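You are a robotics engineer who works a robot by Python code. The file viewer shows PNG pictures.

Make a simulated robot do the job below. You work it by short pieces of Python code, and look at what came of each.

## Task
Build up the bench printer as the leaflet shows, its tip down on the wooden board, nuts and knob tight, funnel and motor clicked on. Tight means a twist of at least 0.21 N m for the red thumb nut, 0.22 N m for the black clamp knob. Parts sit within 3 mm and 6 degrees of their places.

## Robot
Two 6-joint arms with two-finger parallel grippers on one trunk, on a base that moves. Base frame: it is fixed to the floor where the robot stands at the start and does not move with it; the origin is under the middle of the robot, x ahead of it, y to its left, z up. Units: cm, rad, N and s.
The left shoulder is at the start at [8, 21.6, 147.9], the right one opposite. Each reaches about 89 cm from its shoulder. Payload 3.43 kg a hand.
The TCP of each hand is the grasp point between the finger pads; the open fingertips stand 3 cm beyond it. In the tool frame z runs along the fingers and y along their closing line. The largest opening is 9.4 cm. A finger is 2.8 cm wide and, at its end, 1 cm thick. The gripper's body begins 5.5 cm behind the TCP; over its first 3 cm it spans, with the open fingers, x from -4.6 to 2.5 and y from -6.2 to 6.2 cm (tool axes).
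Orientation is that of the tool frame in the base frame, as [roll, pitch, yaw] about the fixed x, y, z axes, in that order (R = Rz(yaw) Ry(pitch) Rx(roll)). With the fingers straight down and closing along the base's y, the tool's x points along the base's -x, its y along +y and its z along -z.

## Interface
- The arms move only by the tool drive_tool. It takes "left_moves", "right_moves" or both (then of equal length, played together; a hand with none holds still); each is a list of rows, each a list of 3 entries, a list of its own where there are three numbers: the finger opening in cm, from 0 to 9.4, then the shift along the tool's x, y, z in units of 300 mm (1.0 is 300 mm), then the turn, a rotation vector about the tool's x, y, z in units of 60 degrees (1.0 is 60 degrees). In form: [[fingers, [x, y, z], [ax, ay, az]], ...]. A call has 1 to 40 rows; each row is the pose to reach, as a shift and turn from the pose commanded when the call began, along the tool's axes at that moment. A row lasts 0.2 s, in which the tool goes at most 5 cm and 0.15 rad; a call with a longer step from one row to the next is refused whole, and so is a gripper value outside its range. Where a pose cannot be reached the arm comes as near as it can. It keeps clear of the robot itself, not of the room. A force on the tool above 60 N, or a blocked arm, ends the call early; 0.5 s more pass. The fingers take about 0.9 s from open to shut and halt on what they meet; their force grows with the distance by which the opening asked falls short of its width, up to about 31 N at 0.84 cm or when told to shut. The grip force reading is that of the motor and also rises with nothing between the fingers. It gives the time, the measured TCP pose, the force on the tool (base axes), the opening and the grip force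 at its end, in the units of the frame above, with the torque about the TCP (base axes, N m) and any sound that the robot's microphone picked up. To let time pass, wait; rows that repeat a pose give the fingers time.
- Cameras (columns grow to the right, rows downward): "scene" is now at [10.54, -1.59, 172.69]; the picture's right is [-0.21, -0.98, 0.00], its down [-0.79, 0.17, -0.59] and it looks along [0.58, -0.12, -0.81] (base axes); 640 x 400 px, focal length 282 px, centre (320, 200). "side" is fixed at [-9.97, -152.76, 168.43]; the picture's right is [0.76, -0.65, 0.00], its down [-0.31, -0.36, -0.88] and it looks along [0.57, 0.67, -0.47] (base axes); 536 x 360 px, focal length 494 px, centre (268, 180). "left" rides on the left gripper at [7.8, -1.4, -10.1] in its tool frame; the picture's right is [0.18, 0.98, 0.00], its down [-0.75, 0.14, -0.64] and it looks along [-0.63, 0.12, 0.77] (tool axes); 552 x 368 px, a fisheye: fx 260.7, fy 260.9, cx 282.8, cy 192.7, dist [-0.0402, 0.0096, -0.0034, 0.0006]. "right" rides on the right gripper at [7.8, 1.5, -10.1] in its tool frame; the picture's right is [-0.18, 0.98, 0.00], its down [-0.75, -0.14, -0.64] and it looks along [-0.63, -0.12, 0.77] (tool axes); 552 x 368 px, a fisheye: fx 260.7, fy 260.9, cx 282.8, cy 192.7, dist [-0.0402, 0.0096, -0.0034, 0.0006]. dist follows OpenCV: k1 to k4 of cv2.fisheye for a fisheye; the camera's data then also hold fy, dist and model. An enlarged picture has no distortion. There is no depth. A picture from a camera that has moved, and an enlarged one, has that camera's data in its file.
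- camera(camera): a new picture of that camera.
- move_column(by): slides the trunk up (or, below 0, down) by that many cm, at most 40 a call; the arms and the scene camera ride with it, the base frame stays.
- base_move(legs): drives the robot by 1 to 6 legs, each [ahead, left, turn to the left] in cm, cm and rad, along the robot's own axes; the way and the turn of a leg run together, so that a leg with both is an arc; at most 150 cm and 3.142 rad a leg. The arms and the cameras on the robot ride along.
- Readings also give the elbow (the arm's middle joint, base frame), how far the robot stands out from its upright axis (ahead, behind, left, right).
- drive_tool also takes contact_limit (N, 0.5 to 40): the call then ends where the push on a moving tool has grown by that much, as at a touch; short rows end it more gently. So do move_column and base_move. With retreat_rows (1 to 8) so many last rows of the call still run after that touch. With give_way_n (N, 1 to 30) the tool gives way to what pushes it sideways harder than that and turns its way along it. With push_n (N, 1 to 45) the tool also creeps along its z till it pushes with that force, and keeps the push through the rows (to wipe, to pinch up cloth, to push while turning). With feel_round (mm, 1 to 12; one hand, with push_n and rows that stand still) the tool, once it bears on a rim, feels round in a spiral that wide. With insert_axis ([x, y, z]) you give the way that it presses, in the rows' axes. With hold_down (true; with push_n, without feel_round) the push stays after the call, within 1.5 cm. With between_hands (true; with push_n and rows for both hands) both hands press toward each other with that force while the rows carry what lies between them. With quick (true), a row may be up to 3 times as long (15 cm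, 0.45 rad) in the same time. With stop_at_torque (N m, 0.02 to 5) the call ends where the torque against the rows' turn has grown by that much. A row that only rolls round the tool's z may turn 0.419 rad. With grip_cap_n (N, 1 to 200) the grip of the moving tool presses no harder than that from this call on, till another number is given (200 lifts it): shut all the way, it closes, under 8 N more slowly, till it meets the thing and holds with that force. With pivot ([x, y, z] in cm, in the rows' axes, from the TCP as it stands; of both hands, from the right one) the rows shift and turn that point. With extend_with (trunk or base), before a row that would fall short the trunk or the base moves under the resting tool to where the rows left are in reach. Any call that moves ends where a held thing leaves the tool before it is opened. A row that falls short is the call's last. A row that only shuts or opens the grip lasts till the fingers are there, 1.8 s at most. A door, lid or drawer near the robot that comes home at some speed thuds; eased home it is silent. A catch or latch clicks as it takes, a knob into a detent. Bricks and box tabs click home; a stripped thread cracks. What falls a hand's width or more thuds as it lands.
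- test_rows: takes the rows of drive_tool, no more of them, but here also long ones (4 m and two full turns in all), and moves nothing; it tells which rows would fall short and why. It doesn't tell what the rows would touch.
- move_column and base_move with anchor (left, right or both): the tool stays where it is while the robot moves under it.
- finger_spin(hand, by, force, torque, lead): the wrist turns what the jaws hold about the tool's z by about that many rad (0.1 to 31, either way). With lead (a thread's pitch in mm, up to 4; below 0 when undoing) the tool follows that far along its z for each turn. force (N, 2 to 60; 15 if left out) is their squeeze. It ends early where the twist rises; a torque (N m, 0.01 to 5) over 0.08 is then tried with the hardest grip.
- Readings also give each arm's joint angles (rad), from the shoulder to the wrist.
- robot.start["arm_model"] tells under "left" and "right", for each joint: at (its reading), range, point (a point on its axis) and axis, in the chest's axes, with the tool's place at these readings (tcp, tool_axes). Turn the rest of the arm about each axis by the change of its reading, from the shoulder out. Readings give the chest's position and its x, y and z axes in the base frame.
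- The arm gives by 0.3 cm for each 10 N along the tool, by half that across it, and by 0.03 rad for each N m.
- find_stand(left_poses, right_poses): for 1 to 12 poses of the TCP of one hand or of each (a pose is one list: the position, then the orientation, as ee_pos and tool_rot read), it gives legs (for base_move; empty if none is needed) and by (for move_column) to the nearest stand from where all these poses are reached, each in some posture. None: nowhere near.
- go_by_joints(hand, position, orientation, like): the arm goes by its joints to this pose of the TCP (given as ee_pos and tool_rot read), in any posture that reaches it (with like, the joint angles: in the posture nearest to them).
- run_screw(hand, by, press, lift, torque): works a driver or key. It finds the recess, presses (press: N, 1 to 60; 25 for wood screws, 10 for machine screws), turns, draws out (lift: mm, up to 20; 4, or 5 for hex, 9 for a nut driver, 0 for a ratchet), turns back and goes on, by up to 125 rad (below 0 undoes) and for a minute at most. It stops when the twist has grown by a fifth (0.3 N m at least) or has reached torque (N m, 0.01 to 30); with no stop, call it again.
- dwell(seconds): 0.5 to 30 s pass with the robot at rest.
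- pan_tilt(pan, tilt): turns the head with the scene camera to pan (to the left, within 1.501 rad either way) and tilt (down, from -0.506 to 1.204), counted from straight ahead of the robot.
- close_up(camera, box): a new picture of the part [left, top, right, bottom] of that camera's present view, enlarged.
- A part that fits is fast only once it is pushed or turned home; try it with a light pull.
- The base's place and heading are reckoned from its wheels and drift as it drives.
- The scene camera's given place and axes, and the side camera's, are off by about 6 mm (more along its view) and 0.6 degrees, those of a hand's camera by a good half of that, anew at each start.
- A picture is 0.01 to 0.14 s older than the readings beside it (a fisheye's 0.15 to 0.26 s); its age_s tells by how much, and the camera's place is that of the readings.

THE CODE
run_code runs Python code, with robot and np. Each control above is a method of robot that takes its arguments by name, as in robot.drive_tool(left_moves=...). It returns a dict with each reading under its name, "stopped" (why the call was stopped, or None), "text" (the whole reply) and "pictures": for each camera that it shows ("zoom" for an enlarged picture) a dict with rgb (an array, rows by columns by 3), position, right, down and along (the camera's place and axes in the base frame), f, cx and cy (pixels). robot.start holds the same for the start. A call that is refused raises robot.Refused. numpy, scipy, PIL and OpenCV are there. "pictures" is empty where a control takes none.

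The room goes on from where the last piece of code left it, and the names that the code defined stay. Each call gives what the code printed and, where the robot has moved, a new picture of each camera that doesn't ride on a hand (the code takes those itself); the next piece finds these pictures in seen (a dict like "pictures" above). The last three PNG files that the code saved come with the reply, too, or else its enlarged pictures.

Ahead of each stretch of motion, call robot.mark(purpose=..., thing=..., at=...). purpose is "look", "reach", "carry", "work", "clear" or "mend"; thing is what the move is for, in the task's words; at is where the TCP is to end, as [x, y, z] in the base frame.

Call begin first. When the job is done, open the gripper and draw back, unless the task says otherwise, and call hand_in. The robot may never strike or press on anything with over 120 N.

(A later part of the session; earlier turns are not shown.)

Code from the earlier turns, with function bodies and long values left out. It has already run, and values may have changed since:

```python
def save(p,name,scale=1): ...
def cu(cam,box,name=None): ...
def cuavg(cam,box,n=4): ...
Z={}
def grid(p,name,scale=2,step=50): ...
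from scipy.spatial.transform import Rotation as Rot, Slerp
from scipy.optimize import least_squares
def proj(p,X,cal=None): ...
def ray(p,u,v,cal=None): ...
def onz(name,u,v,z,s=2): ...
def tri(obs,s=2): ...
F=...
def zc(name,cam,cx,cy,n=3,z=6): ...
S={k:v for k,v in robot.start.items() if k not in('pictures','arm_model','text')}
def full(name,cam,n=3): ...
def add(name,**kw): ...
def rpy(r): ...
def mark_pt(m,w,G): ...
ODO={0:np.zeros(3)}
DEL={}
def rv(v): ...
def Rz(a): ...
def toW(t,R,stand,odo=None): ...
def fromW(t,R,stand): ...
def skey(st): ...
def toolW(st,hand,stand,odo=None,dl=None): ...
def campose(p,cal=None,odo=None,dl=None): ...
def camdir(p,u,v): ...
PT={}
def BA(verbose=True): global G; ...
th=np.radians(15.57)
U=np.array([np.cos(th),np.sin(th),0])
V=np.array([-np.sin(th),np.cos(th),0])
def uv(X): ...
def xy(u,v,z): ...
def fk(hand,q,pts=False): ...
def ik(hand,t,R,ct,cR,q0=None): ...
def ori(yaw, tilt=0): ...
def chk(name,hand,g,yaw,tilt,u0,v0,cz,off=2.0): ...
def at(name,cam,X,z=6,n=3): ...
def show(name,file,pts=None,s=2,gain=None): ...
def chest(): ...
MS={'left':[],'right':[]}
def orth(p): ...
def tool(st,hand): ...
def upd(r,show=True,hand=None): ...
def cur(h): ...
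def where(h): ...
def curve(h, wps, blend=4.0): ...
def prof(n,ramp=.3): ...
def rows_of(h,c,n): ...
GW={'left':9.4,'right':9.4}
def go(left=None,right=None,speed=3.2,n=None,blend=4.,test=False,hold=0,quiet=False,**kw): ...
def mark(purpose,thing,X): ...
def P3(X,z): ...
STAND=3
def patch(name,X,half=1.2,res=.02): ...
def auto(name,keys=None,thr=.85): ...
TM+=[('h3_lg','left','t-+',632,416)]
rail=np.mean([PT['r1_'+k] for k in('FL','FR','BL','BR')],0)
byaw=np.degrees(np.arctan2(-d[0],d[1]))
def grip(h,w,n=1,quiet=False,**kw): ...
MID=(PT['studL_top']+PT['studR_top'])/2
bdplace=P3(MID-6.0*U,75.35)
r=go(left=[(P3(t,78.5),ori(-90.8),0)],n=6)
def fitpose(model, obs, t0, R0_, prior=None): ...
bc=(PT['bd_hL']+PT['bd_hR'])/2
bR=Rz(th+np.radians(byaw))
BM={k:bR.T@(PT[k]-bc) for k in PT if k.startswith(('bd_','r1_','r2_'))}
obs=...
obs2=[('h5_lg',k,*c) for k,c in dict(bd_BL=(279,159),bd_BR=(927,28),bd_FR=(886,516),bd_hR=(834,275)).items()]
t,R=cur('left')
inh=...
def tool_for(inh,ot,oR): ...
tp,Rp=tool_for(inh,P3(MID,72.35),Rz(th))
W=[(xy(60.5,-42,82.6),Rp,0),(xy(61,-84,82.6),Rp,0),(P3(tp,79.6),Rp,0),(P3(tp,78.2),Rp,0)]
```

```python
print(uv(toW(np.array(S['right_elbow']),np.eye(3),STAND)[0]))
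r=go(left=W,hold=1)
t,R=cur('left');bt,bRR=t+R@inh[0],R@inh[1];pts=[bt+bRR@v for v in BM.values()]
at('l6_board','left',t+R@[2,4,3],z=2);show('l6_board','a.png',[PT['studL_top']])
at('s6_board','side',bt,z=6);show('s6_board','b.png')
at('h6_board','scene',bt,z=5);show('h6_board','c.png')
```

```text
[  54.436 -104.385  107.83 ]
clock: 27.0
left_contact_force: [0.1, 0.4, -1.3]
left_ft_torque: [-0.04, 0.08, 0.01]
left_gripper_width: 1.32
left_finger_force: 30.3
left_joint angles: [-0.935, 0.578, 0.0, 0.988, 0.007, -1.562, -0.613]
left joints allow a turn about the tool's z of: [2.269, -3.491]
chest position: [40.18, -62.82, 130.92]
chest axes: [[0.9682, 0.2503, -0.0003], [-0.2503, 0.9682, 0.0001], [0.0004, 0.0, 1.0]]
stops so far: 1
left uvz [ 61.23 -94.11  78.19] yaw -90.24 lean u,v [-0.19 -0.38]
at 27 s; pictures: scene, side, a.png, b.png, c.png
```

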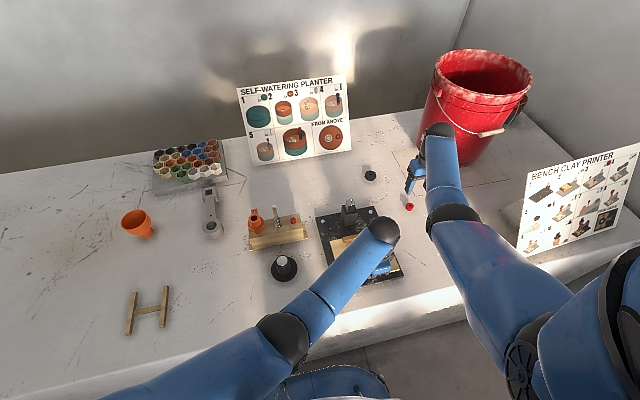

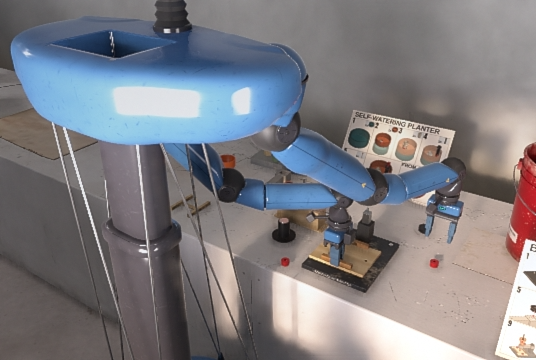

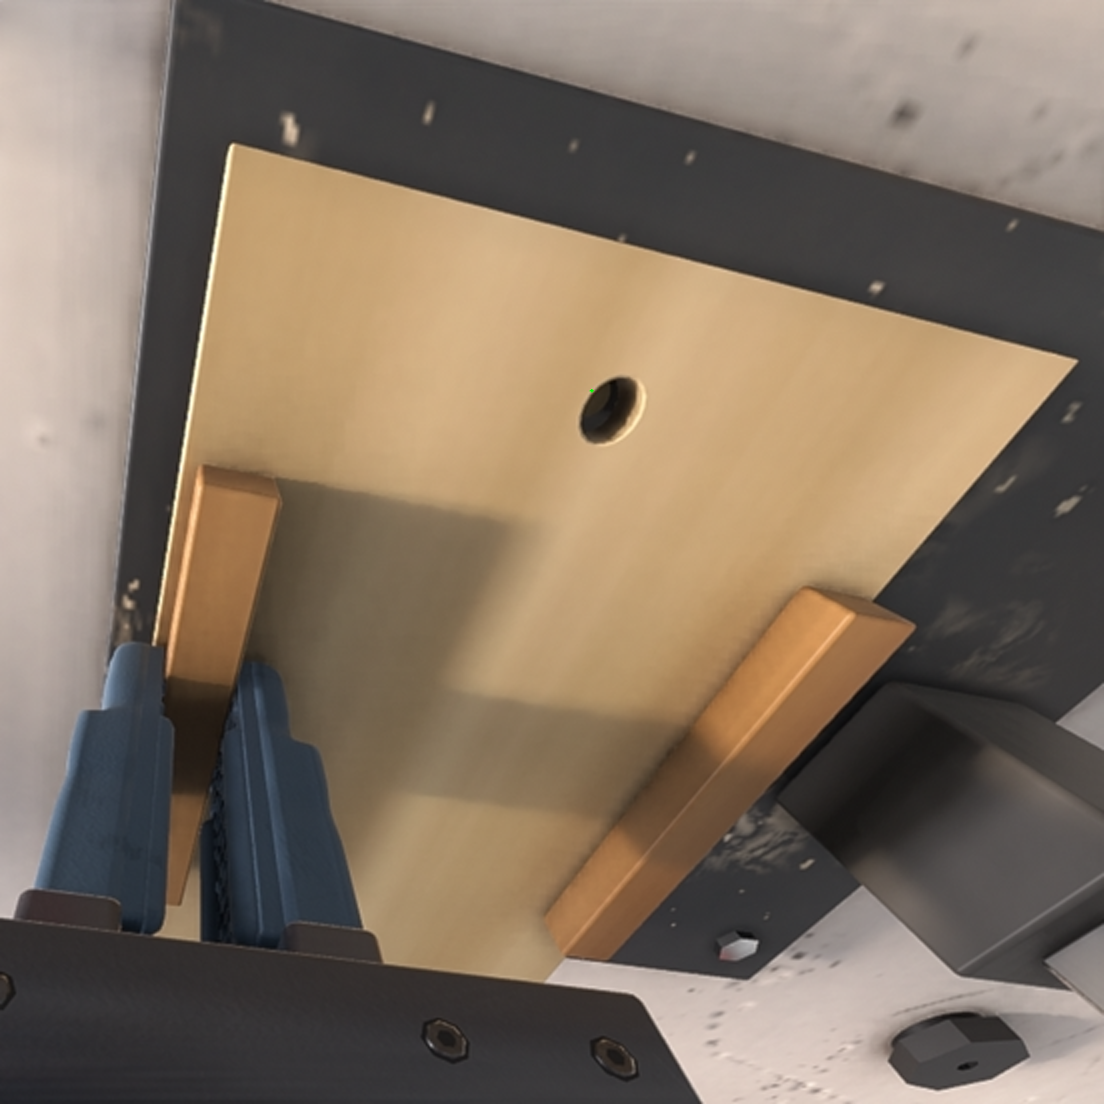

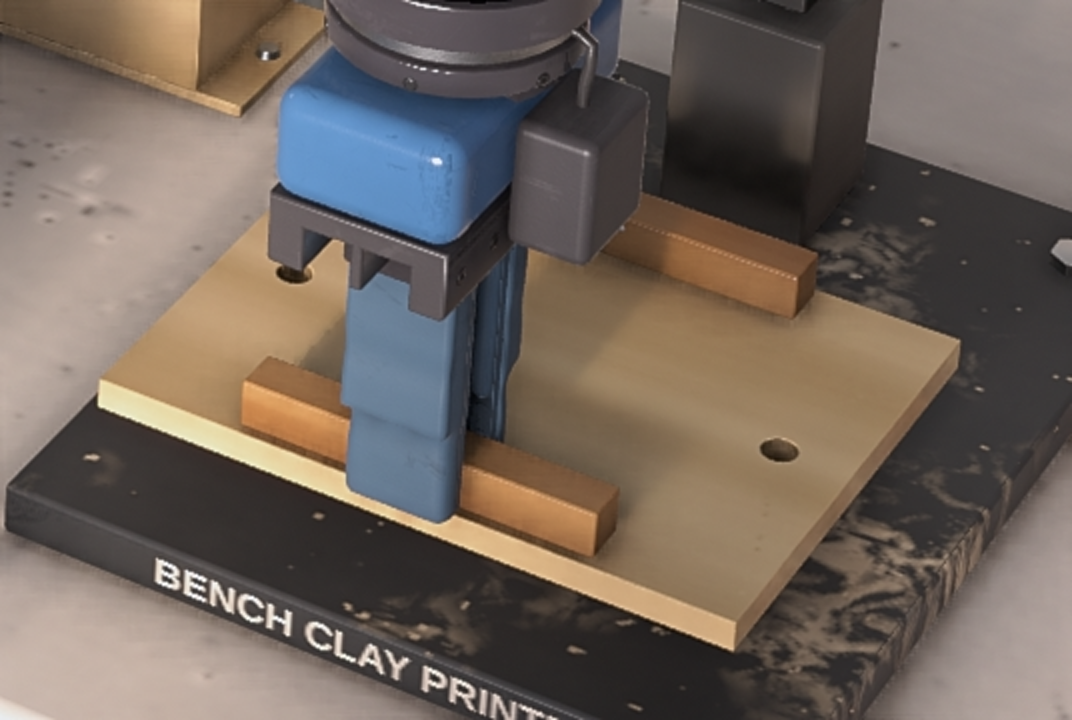

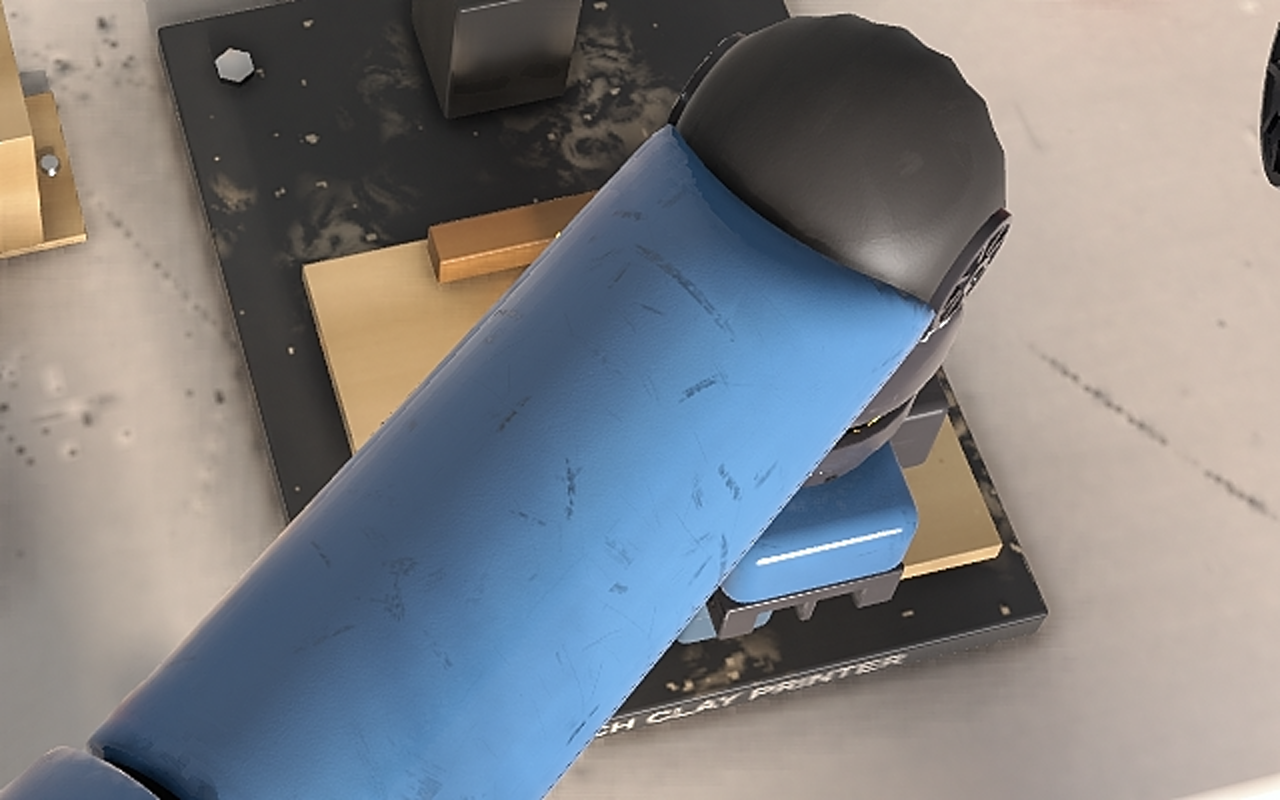

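```python
for n in('l6_board','s6_board','h6_board'): auto(n,thr=.9)
add('l6_board',knob=(967,1066),boltR=(738,947),sh_FL=(960,973),pb_FL=(889,683))
BA(False)
def dels(): 
    for k in DEL:
        if k[0]==S['key']: print(k,uv(DEL[k][:3]),DEL[k][3:]*1000)
dels()
obs=[('l6_board',k,*c) for k,c in dict(bd_FL=(234,144),bd_BL=(1078,361),bd_hL=(612.5,410),r2_FL=(853,614),r2_BL=(916,626)).items()]
obs2=[('s6_board',k,*c) for k,c in dict(bd_FL=(99,378),bd_FR=(736,623),bd_BR=(960,341),bd_hR=(779,450)).items()]+[('h6_board','bd_BL',303,266),('h6_board','bd_FR',1002,543)]
for o in(obs,obs2,obs+obs2):
    b1,R1=fitpose(BM,o,bt,bRR);print(uv(b1-MID),np.degrees(Rot.from_matrix(Rz(-th)@R1).as_rotvec()))
print(uv(bt-MID),np.degrees(Rot.from_matrix(Rz(-th)@bRR).as_rotvec()))
```

```text
l6_board 4 marks, mean shift u,v [-0.043 -0.016]
s6_board 3 marks, mean shift u,v [-0.003  0.005]
h6_board 7 marks, mean shift u,v [ 0.096 -0.053]
rms 2.9589736215093105 bad [('l6_board', 'boltR', np.float64(3.1)), ('l6_board', 'sh_FL', np.float64(85.5)), ('r_f', 't-+', np.float64(4.7)), ('s2_rg', 't++', np.float64(3.5))]
odo 1 [-0.55   0.464] -0.0078 [0.06  0.059 0.001]
odo 2 [-0.55   0.535] -0.0062 [0.061 0.06  0.001]
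odo 3 [-0.478  0.526] -0.0073 [0.058 0.056 0.001]
(8.0, 'left') [-0.029  0.028  0.044] [-0.379 -0.621  0.314]
(8.0, 'scene') [-0.011  0.005 -0.005] [ 0.104  0.448 -0.113]
fit rms 0.24
[-0.178 -0.061  1.314] [-0.311  0.019 -0.215]
fit rms 0.37
[-0.218 -0.054  1.242] [-0.274  0.197 -0.141]
fit rms 0.7
[-0.183 -0.056  1.266] [-0.086 -0.105 -0.212]
[-0.133 -0.134  1.197] [-0.11  -0.118 -0.14 ]
at 27 s; pictures: none, as the robot has not moved
```

```python
F['sh_FL']=[o for o in F['sh_FL'] if o[0]!='l6_board']
t,R=cur('left');dR=Rz(np.radians(.18));R2=dR@R;t2=bt+xy(.19,.055,0)+dR@(t-bt)
r=go(left=[(P3(t2,78.0),R2,0),(P3(t2,75.4),R2,0)],n=12,blend=.1,contact_limit=4)
at('l7_board','left',cur('left')[0]+R@[2,4,3],z=2);show('l7_board','a.png',[PT['studL_top']])
at('s7_board','side',MID,z=6);show('s7_board','b.png')
```

```text
clock: 29.7
left_contact_force: [2.4, 0.2, 0.5]
left_ft_torque: [0.11, 0.05, 0.09]
left_gripper_width: 1.32
left_finger_force: 31.0
left_joint angles: [-0.934, 0.599, 0.0, 0.871, 0.002, -1.464, -0.611]
left joints allow a turn about the tool's z of: [2.269, -3.491]
chest position: [40.19, -62.83, 130.93]
chest axes: [[0.9681, 0.2504, -0.0004], [-0.2504, 0.9681, 0.0001], [0.0004, 0.0, 1.0]]
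stops so far: 1
left uvz [ 61.5  -94.    75.67] yaw -89.99 lean u,v [ 0.02 -0.32]
at 30 s; pictures: scene, side, a.png, b.png
```

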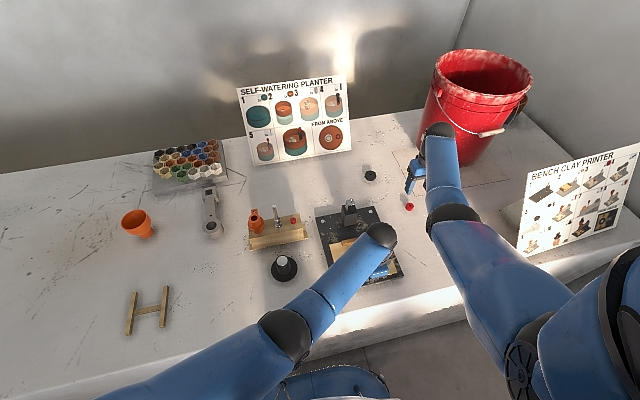

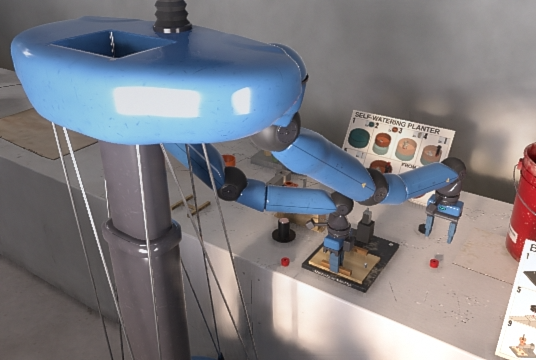

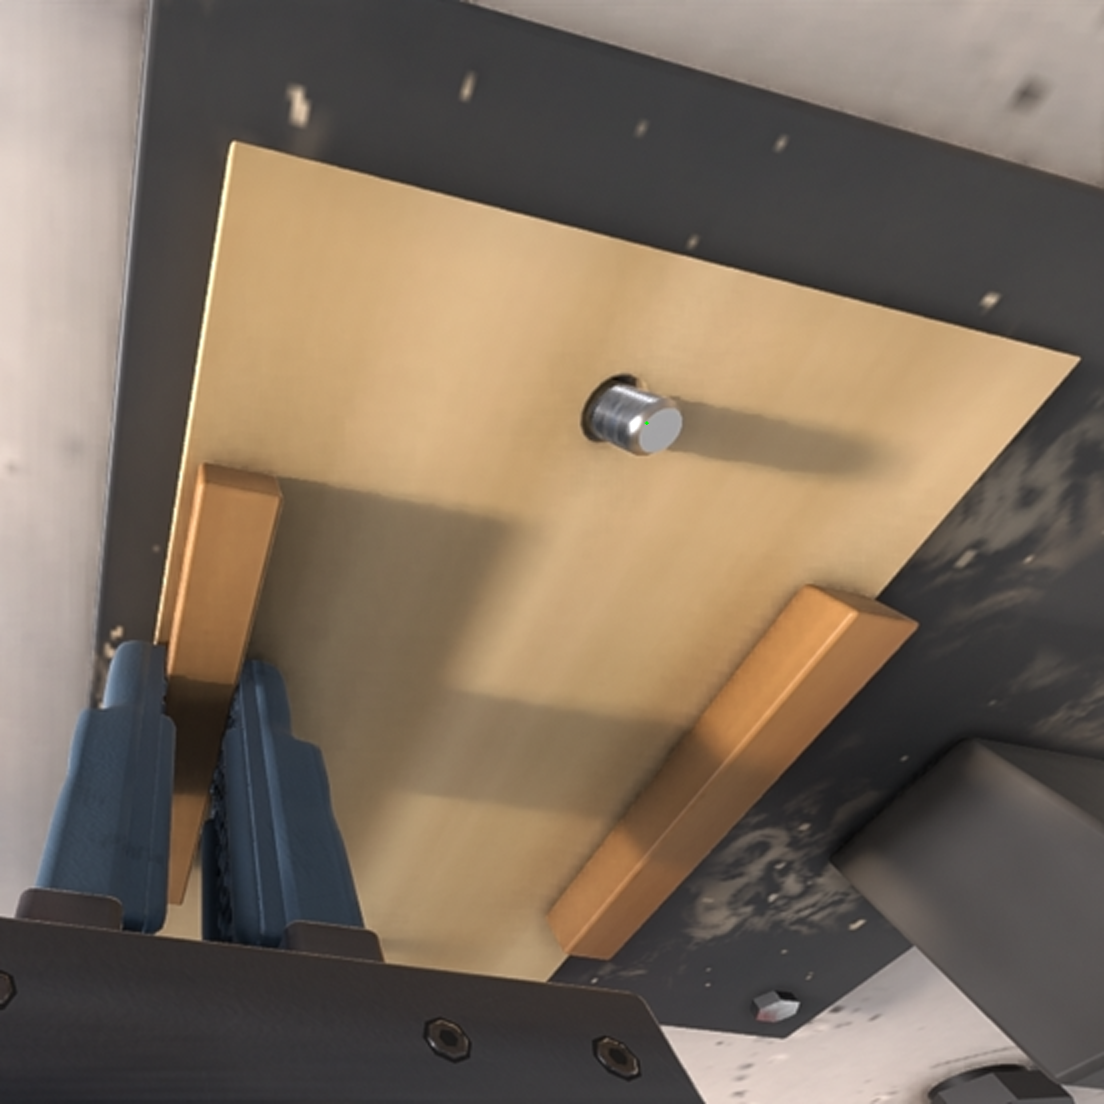

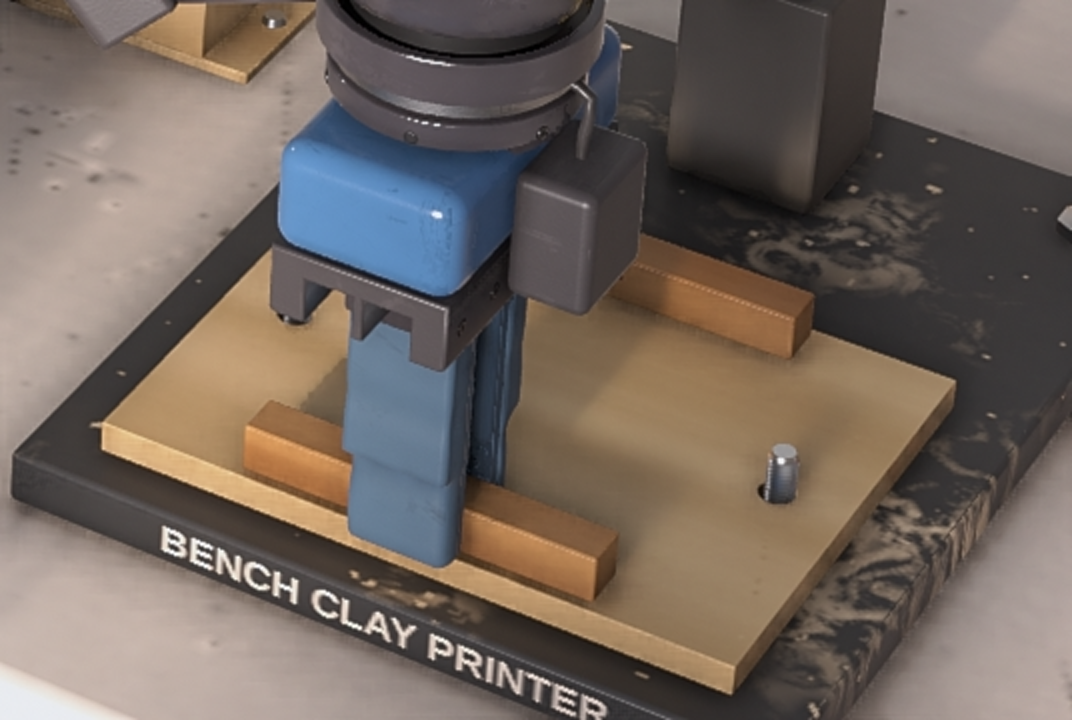

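```python
auto('l7_board',thr=.9);add('l7_board',studL_top=(660.5,430),boltR=(776,1008),pb_FL=(966,739))
at('h7_board','scene',MID+5*U,z=5);auto('h7_board',thr=.9)
BA(False);dels()
t,R=cur('left');bt,bRR=t+R@inh[0],R@inh[1]
obs=[('l7_board',k,*c) for k,c in dict(bd_FL=(235,141),bd_BL=(1081,358),r2_BL=(918,624)).items()]
obs2=[('s7_board',k,*c) for k,c in dict(bd_FL=(103,423),bd_FR=(734,667),bd_BR=(957,380)).items()]
b1,R1=fitpose(BM,obs+obs2,bt,bRR);print(uv(b1-MID),b1[2],np.degrees(Rot.from_matrix(Rz(-th)@R1).as_rotvec()));print(uv(bt-MID))
def srcs(h):
    t,R=tool(S,h);a,B=fk(h,S[h+'_joint angles']);print('ee',uv(np.array(S[h+'_ee_pos'])-t),'fk',uv(np.array(S['chest axes']).T@a+S['chest position']-t))
srcs('left');print(np.array([m[0] for m in MS['left']]));print(uv(PT['studL_top']),uv(PT['studR_top']))
```

```text
l7_board 2 marks, mean shift u,v [ 0.254 -0.026]
h7_board 7 marks, mean shift u,v [ 0.064 -0.037]
rms 0.5418140864655994 bad [('r_f', 't-+', np.float64(4.7)), ('s2_rg', 't++', np.float64(3.5))]
odo 1 [-0.547  0.482] -0.0078 [0.059 0.058 0.001]
odo 2 [-0.546  0.556] -0.0062 [0.06  0.06  0.001]
odo 3 [-0.521  0.536] -0.0076 [0.057 0.055 0.001]
(9.0, 'left') [-0.103  0.011 -0.054] [-0.414  0.124  0.226]
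(9.0, 'scene') [-0.004  0.005 -0.003] [0.118 0.231 0.12 ]
fit rms 0.4
[-0.025  0.064 -1.304] 72.51804754063672 [-0.376 -0.276  0.022]
[ 0.103  0.025 -1.301]
ee [ 0.01  -0.054  0.004] fk [0.026 0.028 0.052]
[[  7.739  -1.339  -9.999]
 [  7.768  -1.246 -10.12 ]
 [  7.754  -1.402  -9.959]
 [  7.58   -1.468  -9.803]
 [  7.673  -1.317 -10.102]
 [  7.846  -1.477 -10.14 ]
 [  7.77   -1.26  -10.122]
 [  7.838  -1.432 -10.027]
 [  7.834  -1.472 -10.012]
 [  7.874  -1.433 -10.018]]
[ 67.457 -87.038  73.798] [  67.441 -101.057   73.795]
at 30 s; pictures: 234_zoom.png, 235_zoom.png, 236_zoom.png
```

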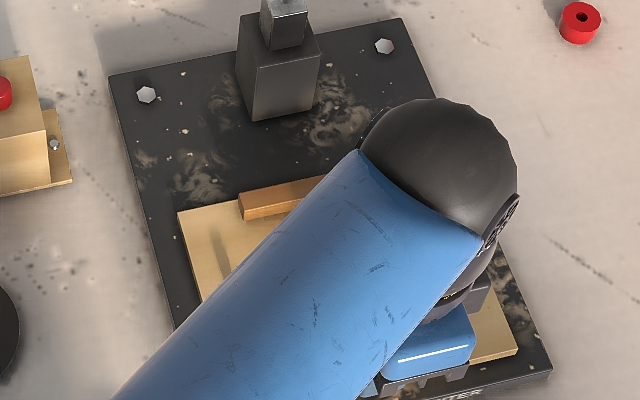

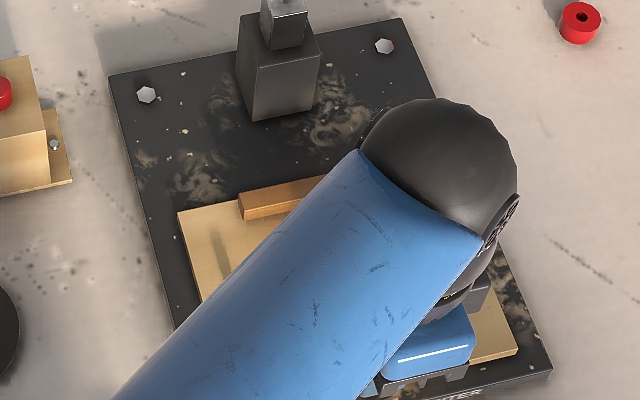

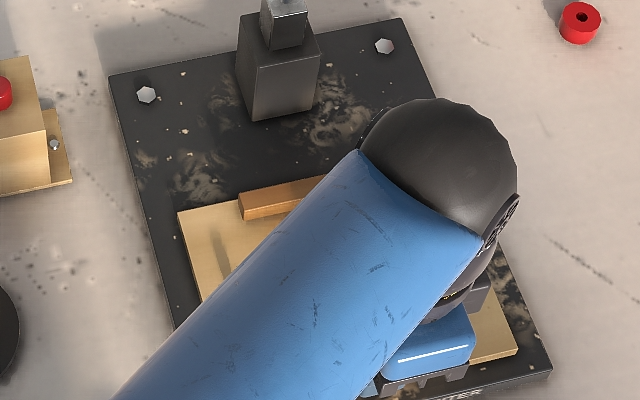

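```python
mark('clear','wooden board',P3(t,79.5))
r=robot.drive_tool(left_moves=[[0,[0,0,.1/30],[0,0,0]],[0,[0,0,.15/30],[0,0,0]],[3.2,[0,0,.15/30],[0,0,0]]]);GW['left']=3.2;upd(r,False,'left');print(r['left_gripper_width'],r['left_contact_force'])
mark('reach','red thumb nut',P3(PT['nutA'],73.4))
t,R=cur('left')
r=go(left=[(P3(t,79.3),R,4.5),(P3(PT['nutA']-2*V,79.3),ori(-8),5.5),(P3(PT['nutA'],77.0),ori(0),5.5)],blend=2.,speed=3.6,hold=1)
def newstand():
    global STAND
    STAND+=1;ODO[STAND]=ODO[STAND-1].copy()
for n in Z:
    if n[1] in '67' and Z[n]['stand']==3: Z[n]['stand']=4
ODO[4]=ODO[3].copy();STAND=4;newstand()
at('h8_base','scene',xy(76,-94,73),z=5);auto('h8_base',thr=.9);show('h8_base','a.png')
at('l8_nut','left',PT['nutA'],z=3);show('l8_nut','b.png',[PT['nutA']])
at('s8_board','side',MID,z=6);show('s8_board','c.png')
```

```text
3.23 [-1.4, 0.5, 5.4]
clock: 34.7
left_contact_force: [0.3, 0.4, 0.4]
left_ft_torque: [-0.03, 0.0, 0.01]
left_gripper_width: 5.32
left_finger_force: 0.0
left_joint angles: [-0.775, 0.12, 0.0, 1.628, 0.007, -1.751, 0.803]
left joints allow a turn about the tool's z of: [3.665, -2.094]
chest position: [40.17, -62.84, 130.92]
chest axes: [[0.9682, 0.2503, -0.0002], [-0.2503, 0.9682, 0.0002], [0.0003, -0.0001, 1.0]]
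stops so far: 1
left uvz [ 57.77 -77.91  76.68] yaw -0.01 lean u,v [-0.38 -0.21]
h8_base 7 marks, mean shift u,v [ 0.018 -0.024]
at 35 s; pictures: scene, side, a.png, b.png, c.png
```

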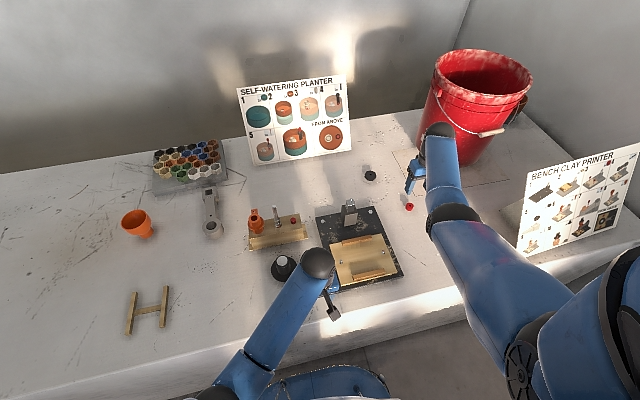

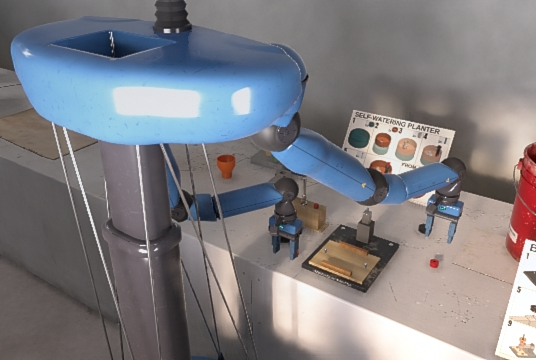

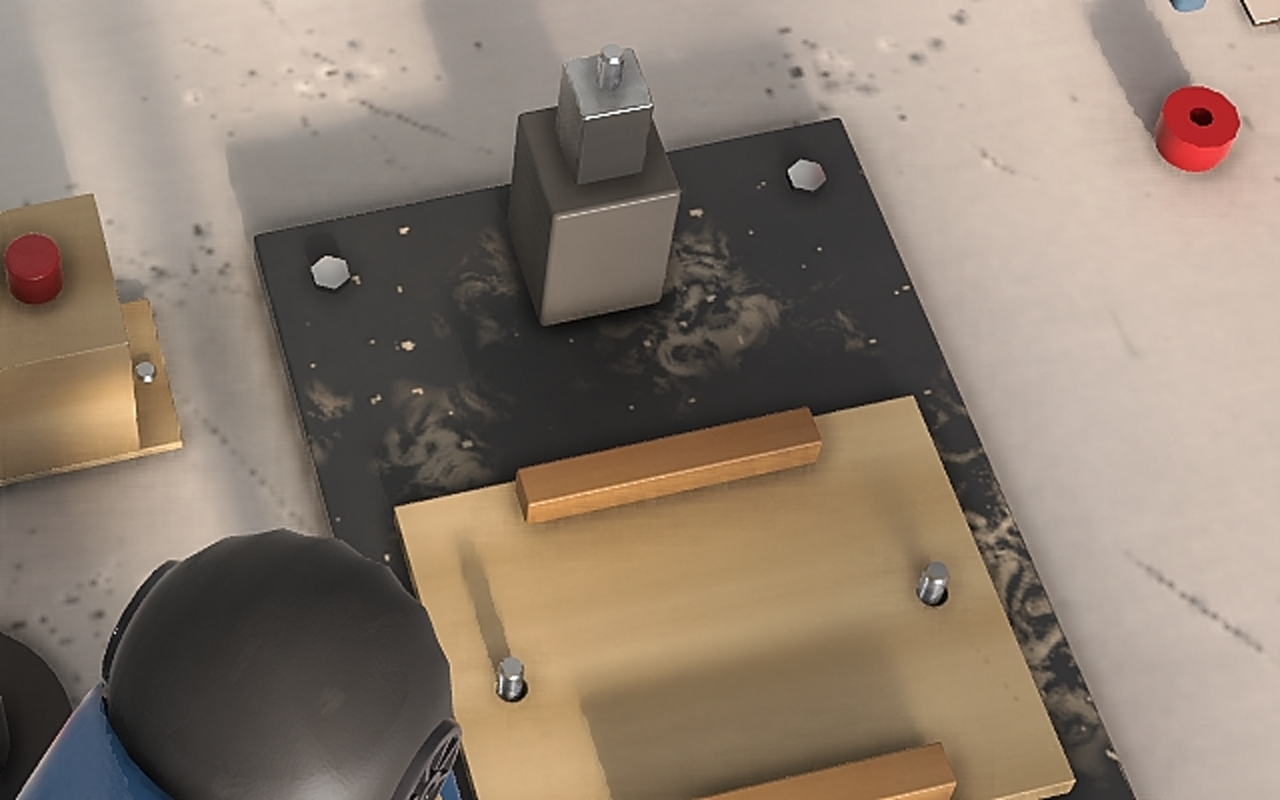

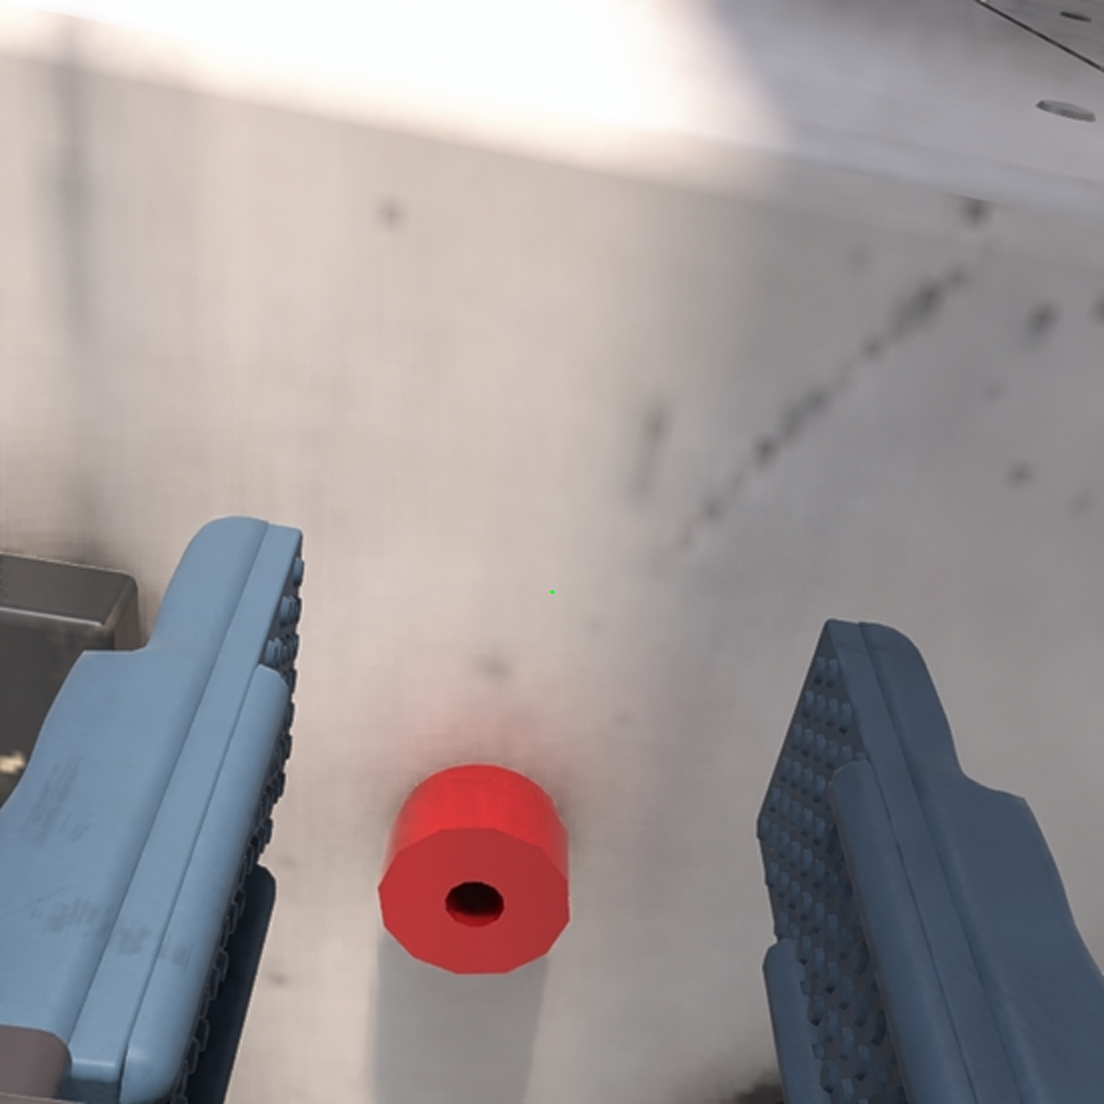

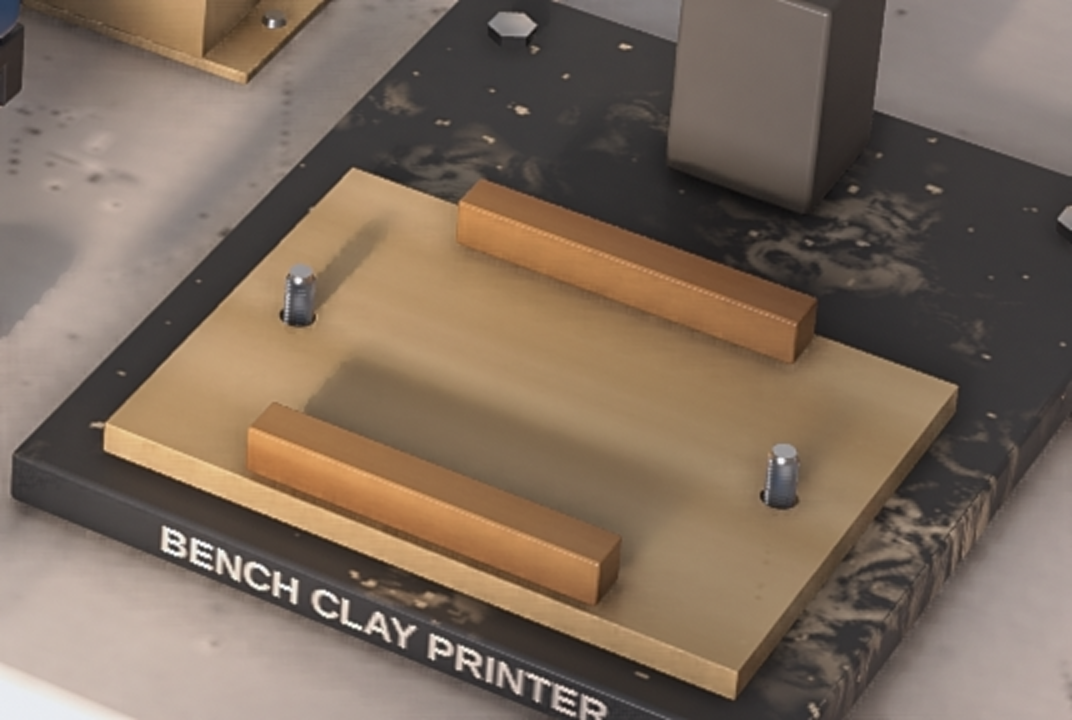

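```python
add('h8_base',boltL=(330,270),boltR=(807,173),post_top=(612,52),studL_top=(511,666),studR_top=(938,570))
BA(False)
ZT=np.mean([PT['spot%d'%i][2] for i in (1,2,3,4)]);print('table',ZT,PT['nutA'][2],PT['nutB'][2])
nA=onz('l8_nut',474.5,904,PT['nutA'][2]);print(uv(nA),uv(PT['nutA']))
vs=[onz('l8_nut',*c,PT['nutA'][2]) for c in [(378,889),(396,855),(439,831),(494,828),(545,845),(569,879),(569,917),(545,950),(505,972),(457,974),(413,957),(385,926)]]
print(uv(np.mean(vs,0)))
for v in vs: d=uv(v-np.mean(vs,0));print(round(np.hypot(*d[:2]),2),round(np.degrees(np.arctan2(d[1],d[0]))%30,1),end='; ')
at('s8_nut','side',nA,z=6);show('s8_nut','a.png',[nA,PT['nutA']])
```

```text
rms 0.5309060993312491 bad [('r_f', 't-+', np.float64(4.7)), ('s2_rg', 't++', np.float64(3.5))]
odo 1 [-0.565  0.465] -0.0078 [0.061 0.059 0.001]
odo 2 [-0.566  0.539] -0.0062 [0.062 0.061 0.001]
odo 3 [-0.461  0.514] -0.0072 [0.061 0.057 0.001]
odo 4 [-0.635  0.515] -0.0072 [0.069 0.067 0.001]
odo 5 [-0.596  0.529] -0.0072 [0.116 0.111 0.002]
table 69.94921487319152 71.63136277863218 71.63723855761792
[ 62.548 -78.127  71.631] [ 57.589 -77.915  71.631]
[ 62.54  -78.127  71.631]
1.39 29.5; 1.37 0.9; 1.36 29.1; 1.38 27.0; 1.47 26.4; 1.43 29.0; 1.38 0.1; 1.34 29.1; 1.39 27.3; 1.41 27.3; 1.41 27.6; 1.39 28.4;
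at 35 s; pictures: a.png
```

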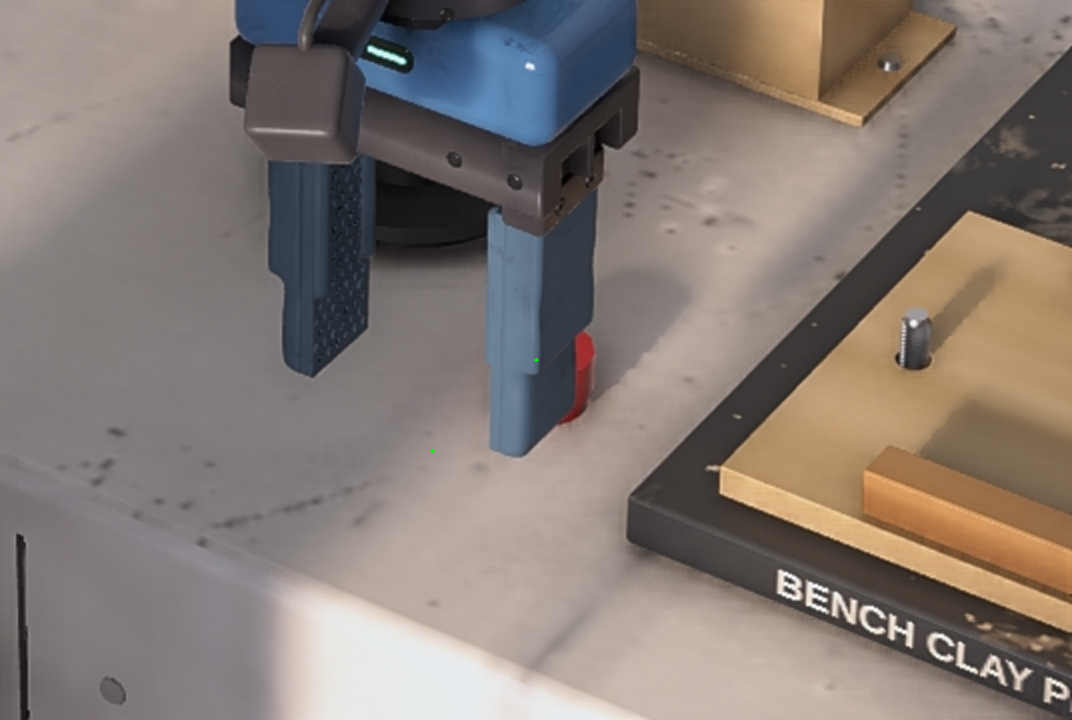

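```python
TM+=[('s8_nut','left','s-2',454,159),('s8_nut','left','s-1',515,181),('s8_nut','left','t++',314,376),('s8_nut','left','t-+',368,328)]
ZN=PT['nutA'][2]
mark('reach','red thumb nut',P3(nA,73.4))
r=go(left=[(P3(nA,76.0),ori(13.4),4.6),(P3(nA,73.4),ori(13.4),4.4)],blend=1.2,n=9,hold=1)
def hc(name,h,pt=(0,0,2.3),z=4):
    t,R=cur(h);return at(name,h,t+R@np.array(pt,float),z=z)
def intool(name,h,X):
    p=Z[name];t,R=toolW(p['state'],h,p['stand']);return (np.asarray(X)-t)@R
def ontz(name,u,v,z):
    p=Z[name];t,R=toolW(p['state'],p['cam'],p['stand']);o,d=ray(p,u/2,v/2);o=R.T@(o-t);d=R.T@d;return o+d*(z-o[2])/d[2]
def circ(c,r,n=24,R=None):
    a=np.arange(n)*2*np.pi/n;P=np.stack([np.cos(a),np.sin(a),0*a],1)*r
    return c+(P if R is None else P@R.T)
hc('l9','left');t,R=cur('left');show('l9','a.png',np.vstack([circ(P3(t,ZN),.4,8),circ(P3(t,ZN),1.38)]))
```

```text
clock: 36.9
left_contact_force: [-0.5, -0.6, 0.1]
left_ft_torque: [0.01, -0.01, -0.02]
left_gripper_width: 4.33
left_finger_force: 0.0
left_joint angles: [-0.702, 0.222, 0.0, 1.393, 0.003, -1.614, 0.963]
left joints allow a turn about the tool's z of: [3.84, -1.92]
chest position: [40.17, -62.83, 130.92]
chest axes: [[0.9682, 0.2503, -0.0002], [-0.2503, 0.9682, 0.0001], [0.0002, 0.0, 1.0]]
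stops so far: 1
left uvz [ 62.46 -78.    73.49] yaw 13.55 lean u,v [-0.07 -0.11]
at 37 s; pictures: scene, side, a.png
```

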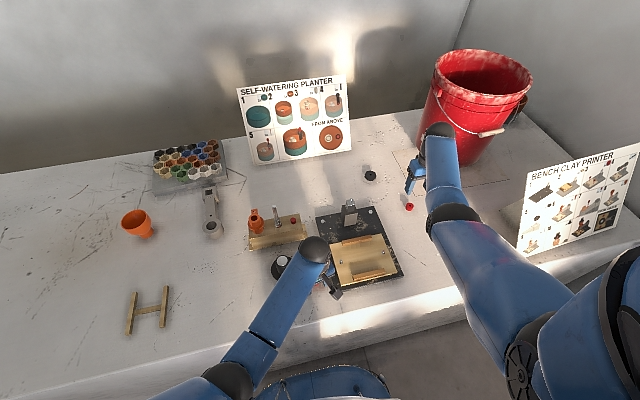

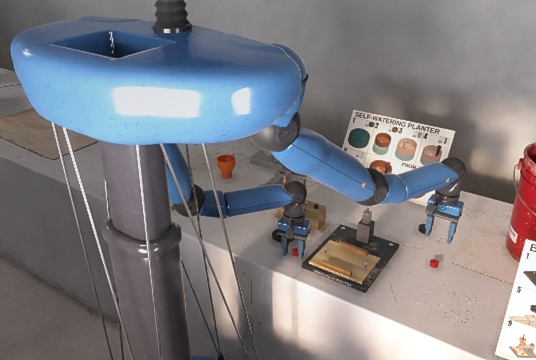

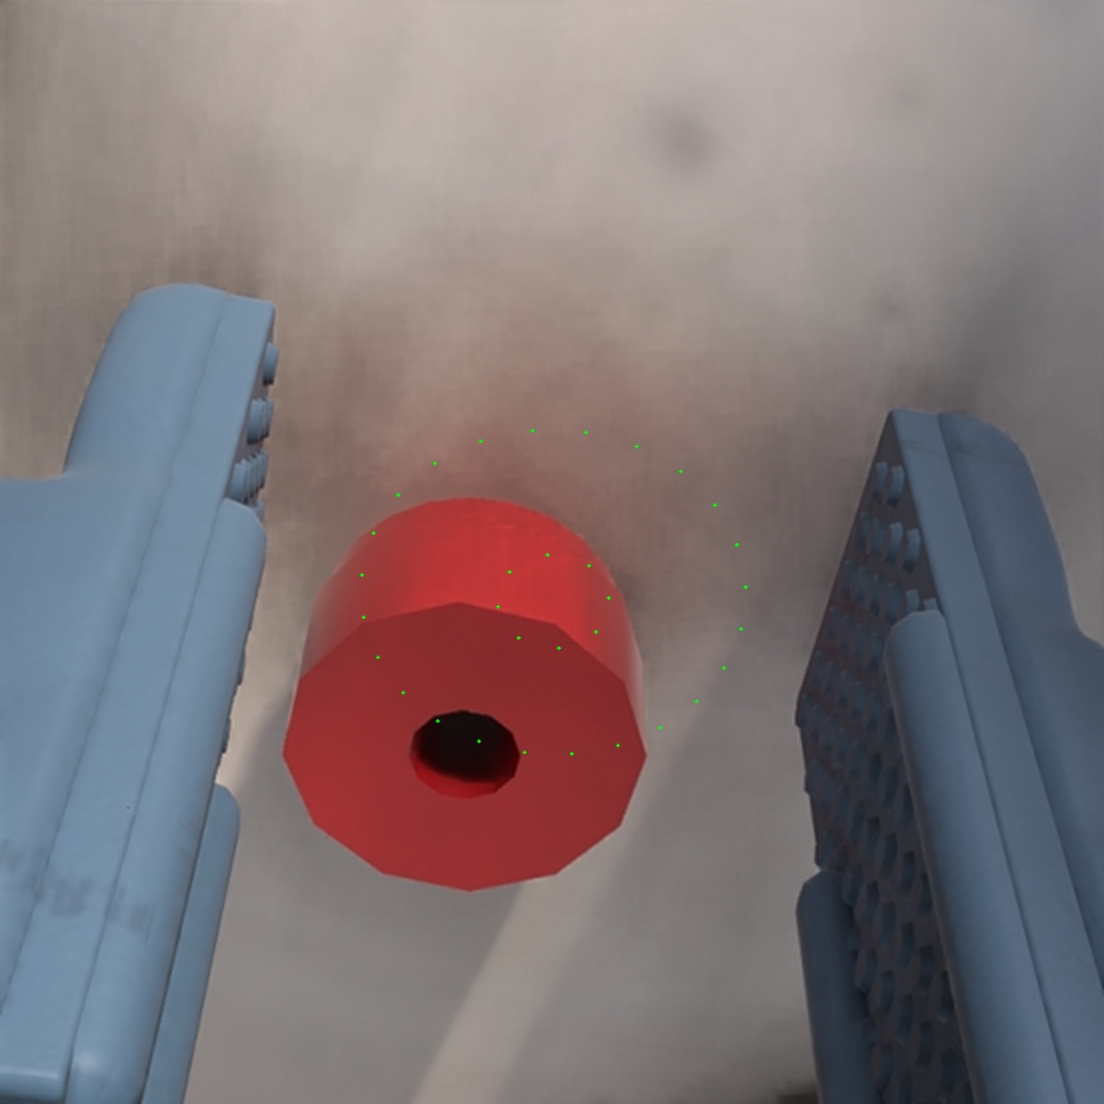

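```python
import time
print(uv(onz('l9',465,755,ZN)))
time.sleep(1.0)
hc('l9b','left');show('l9b','a.png');print(np.abs(Z['l9b']['rgb'].astype(float)-Z['l9']['rgb']).mean())
at('s9','side',nA,z=6);show('s9','b.png',[onz('l9',465,755,ZN)])
```

```text
[ 64.002 -78.06   71.631]
4.59325006126164
at 37 s; pictures: a.png, b.png
```

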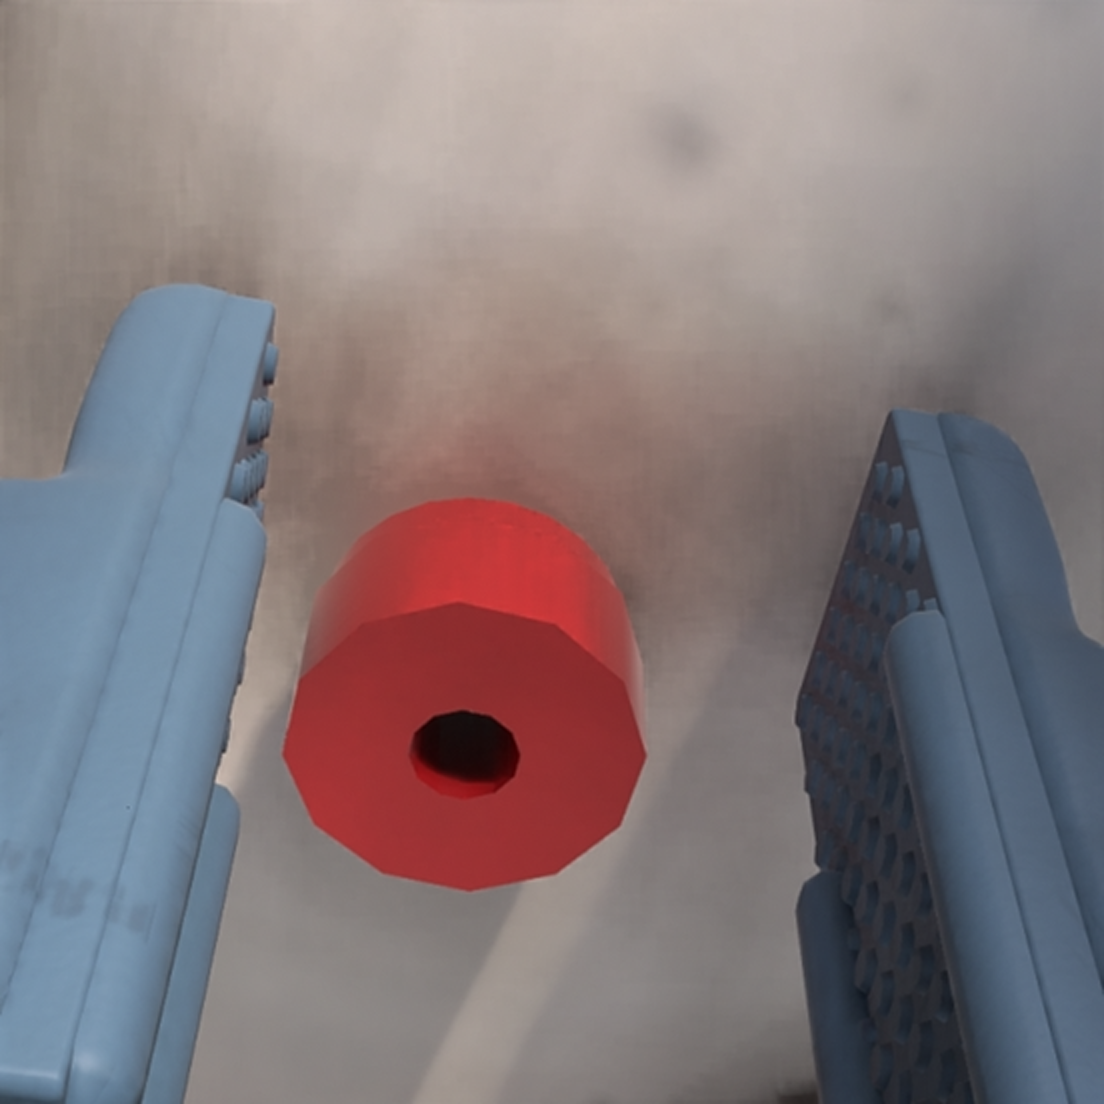

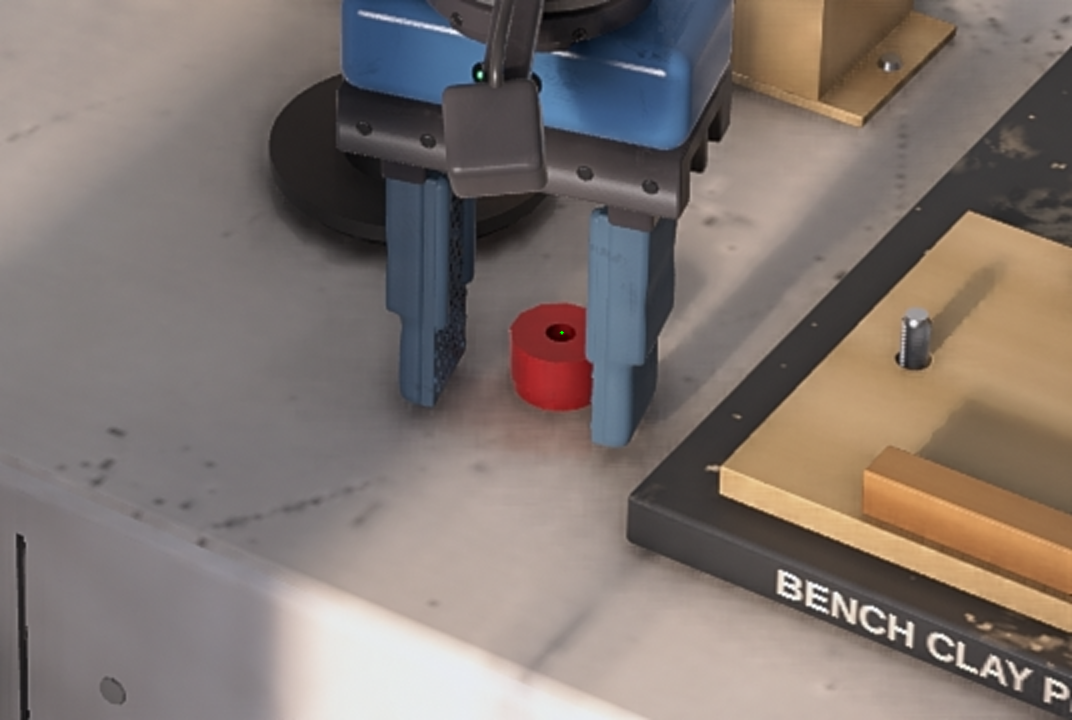

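```python
TM+=[('s9','left','s+1',364,128),('s9','left','s+2',428,141),('s9','left','s-2',585,173),('s9','left','s-1',651,186),('l9','left','t+-',274,304),('l9','left','t++',891,409),('l9','left','t-+',795,720)]
vs=np.array([onz('l9',*c,ZN) for c in [(283,751),(301,678),(365,622),(460,602),(556,625),(626,682),(647,755),(620,826),(556,874),(470,891),(384,873),(315,823)]])
nA=vs.mean(0);dd=np.array([uv(v-nA) for v in vs]);va=np.degrees(np.angle(np.sum(np.exp(12j*np.arctan2(dd[:,1],dd[:,0]))))/12);print(uv(nA),va,np.hypot(dd[:,0],dd[:,1]).mean())
ny=(va+15-13.4+15)%30-15+13.4;print(ny)
mark('reach','red thumb nut',P3(nA,73.4))
r=go(left=[(P3(nA,73.4),ori(ny),4.4)],n=4,hold=1,quiet=True);where('left')
hc('l10','left');t,R=cur('left');show('l10','a.png',np.vstack([circ(P3(t,ZN),.4,8),circ(P3(t,ZN),1.38)]))
```

```text
[ 63.996 -78.059  71.631] -6.589685475498814 1.3891263631969244
8.410314524501185
left uvz [ 64.08 -78.07  73.38] yaw 8.32 lean u,v [0.2  0.13]
at 38 s; pictures: scene, side, a.png
```

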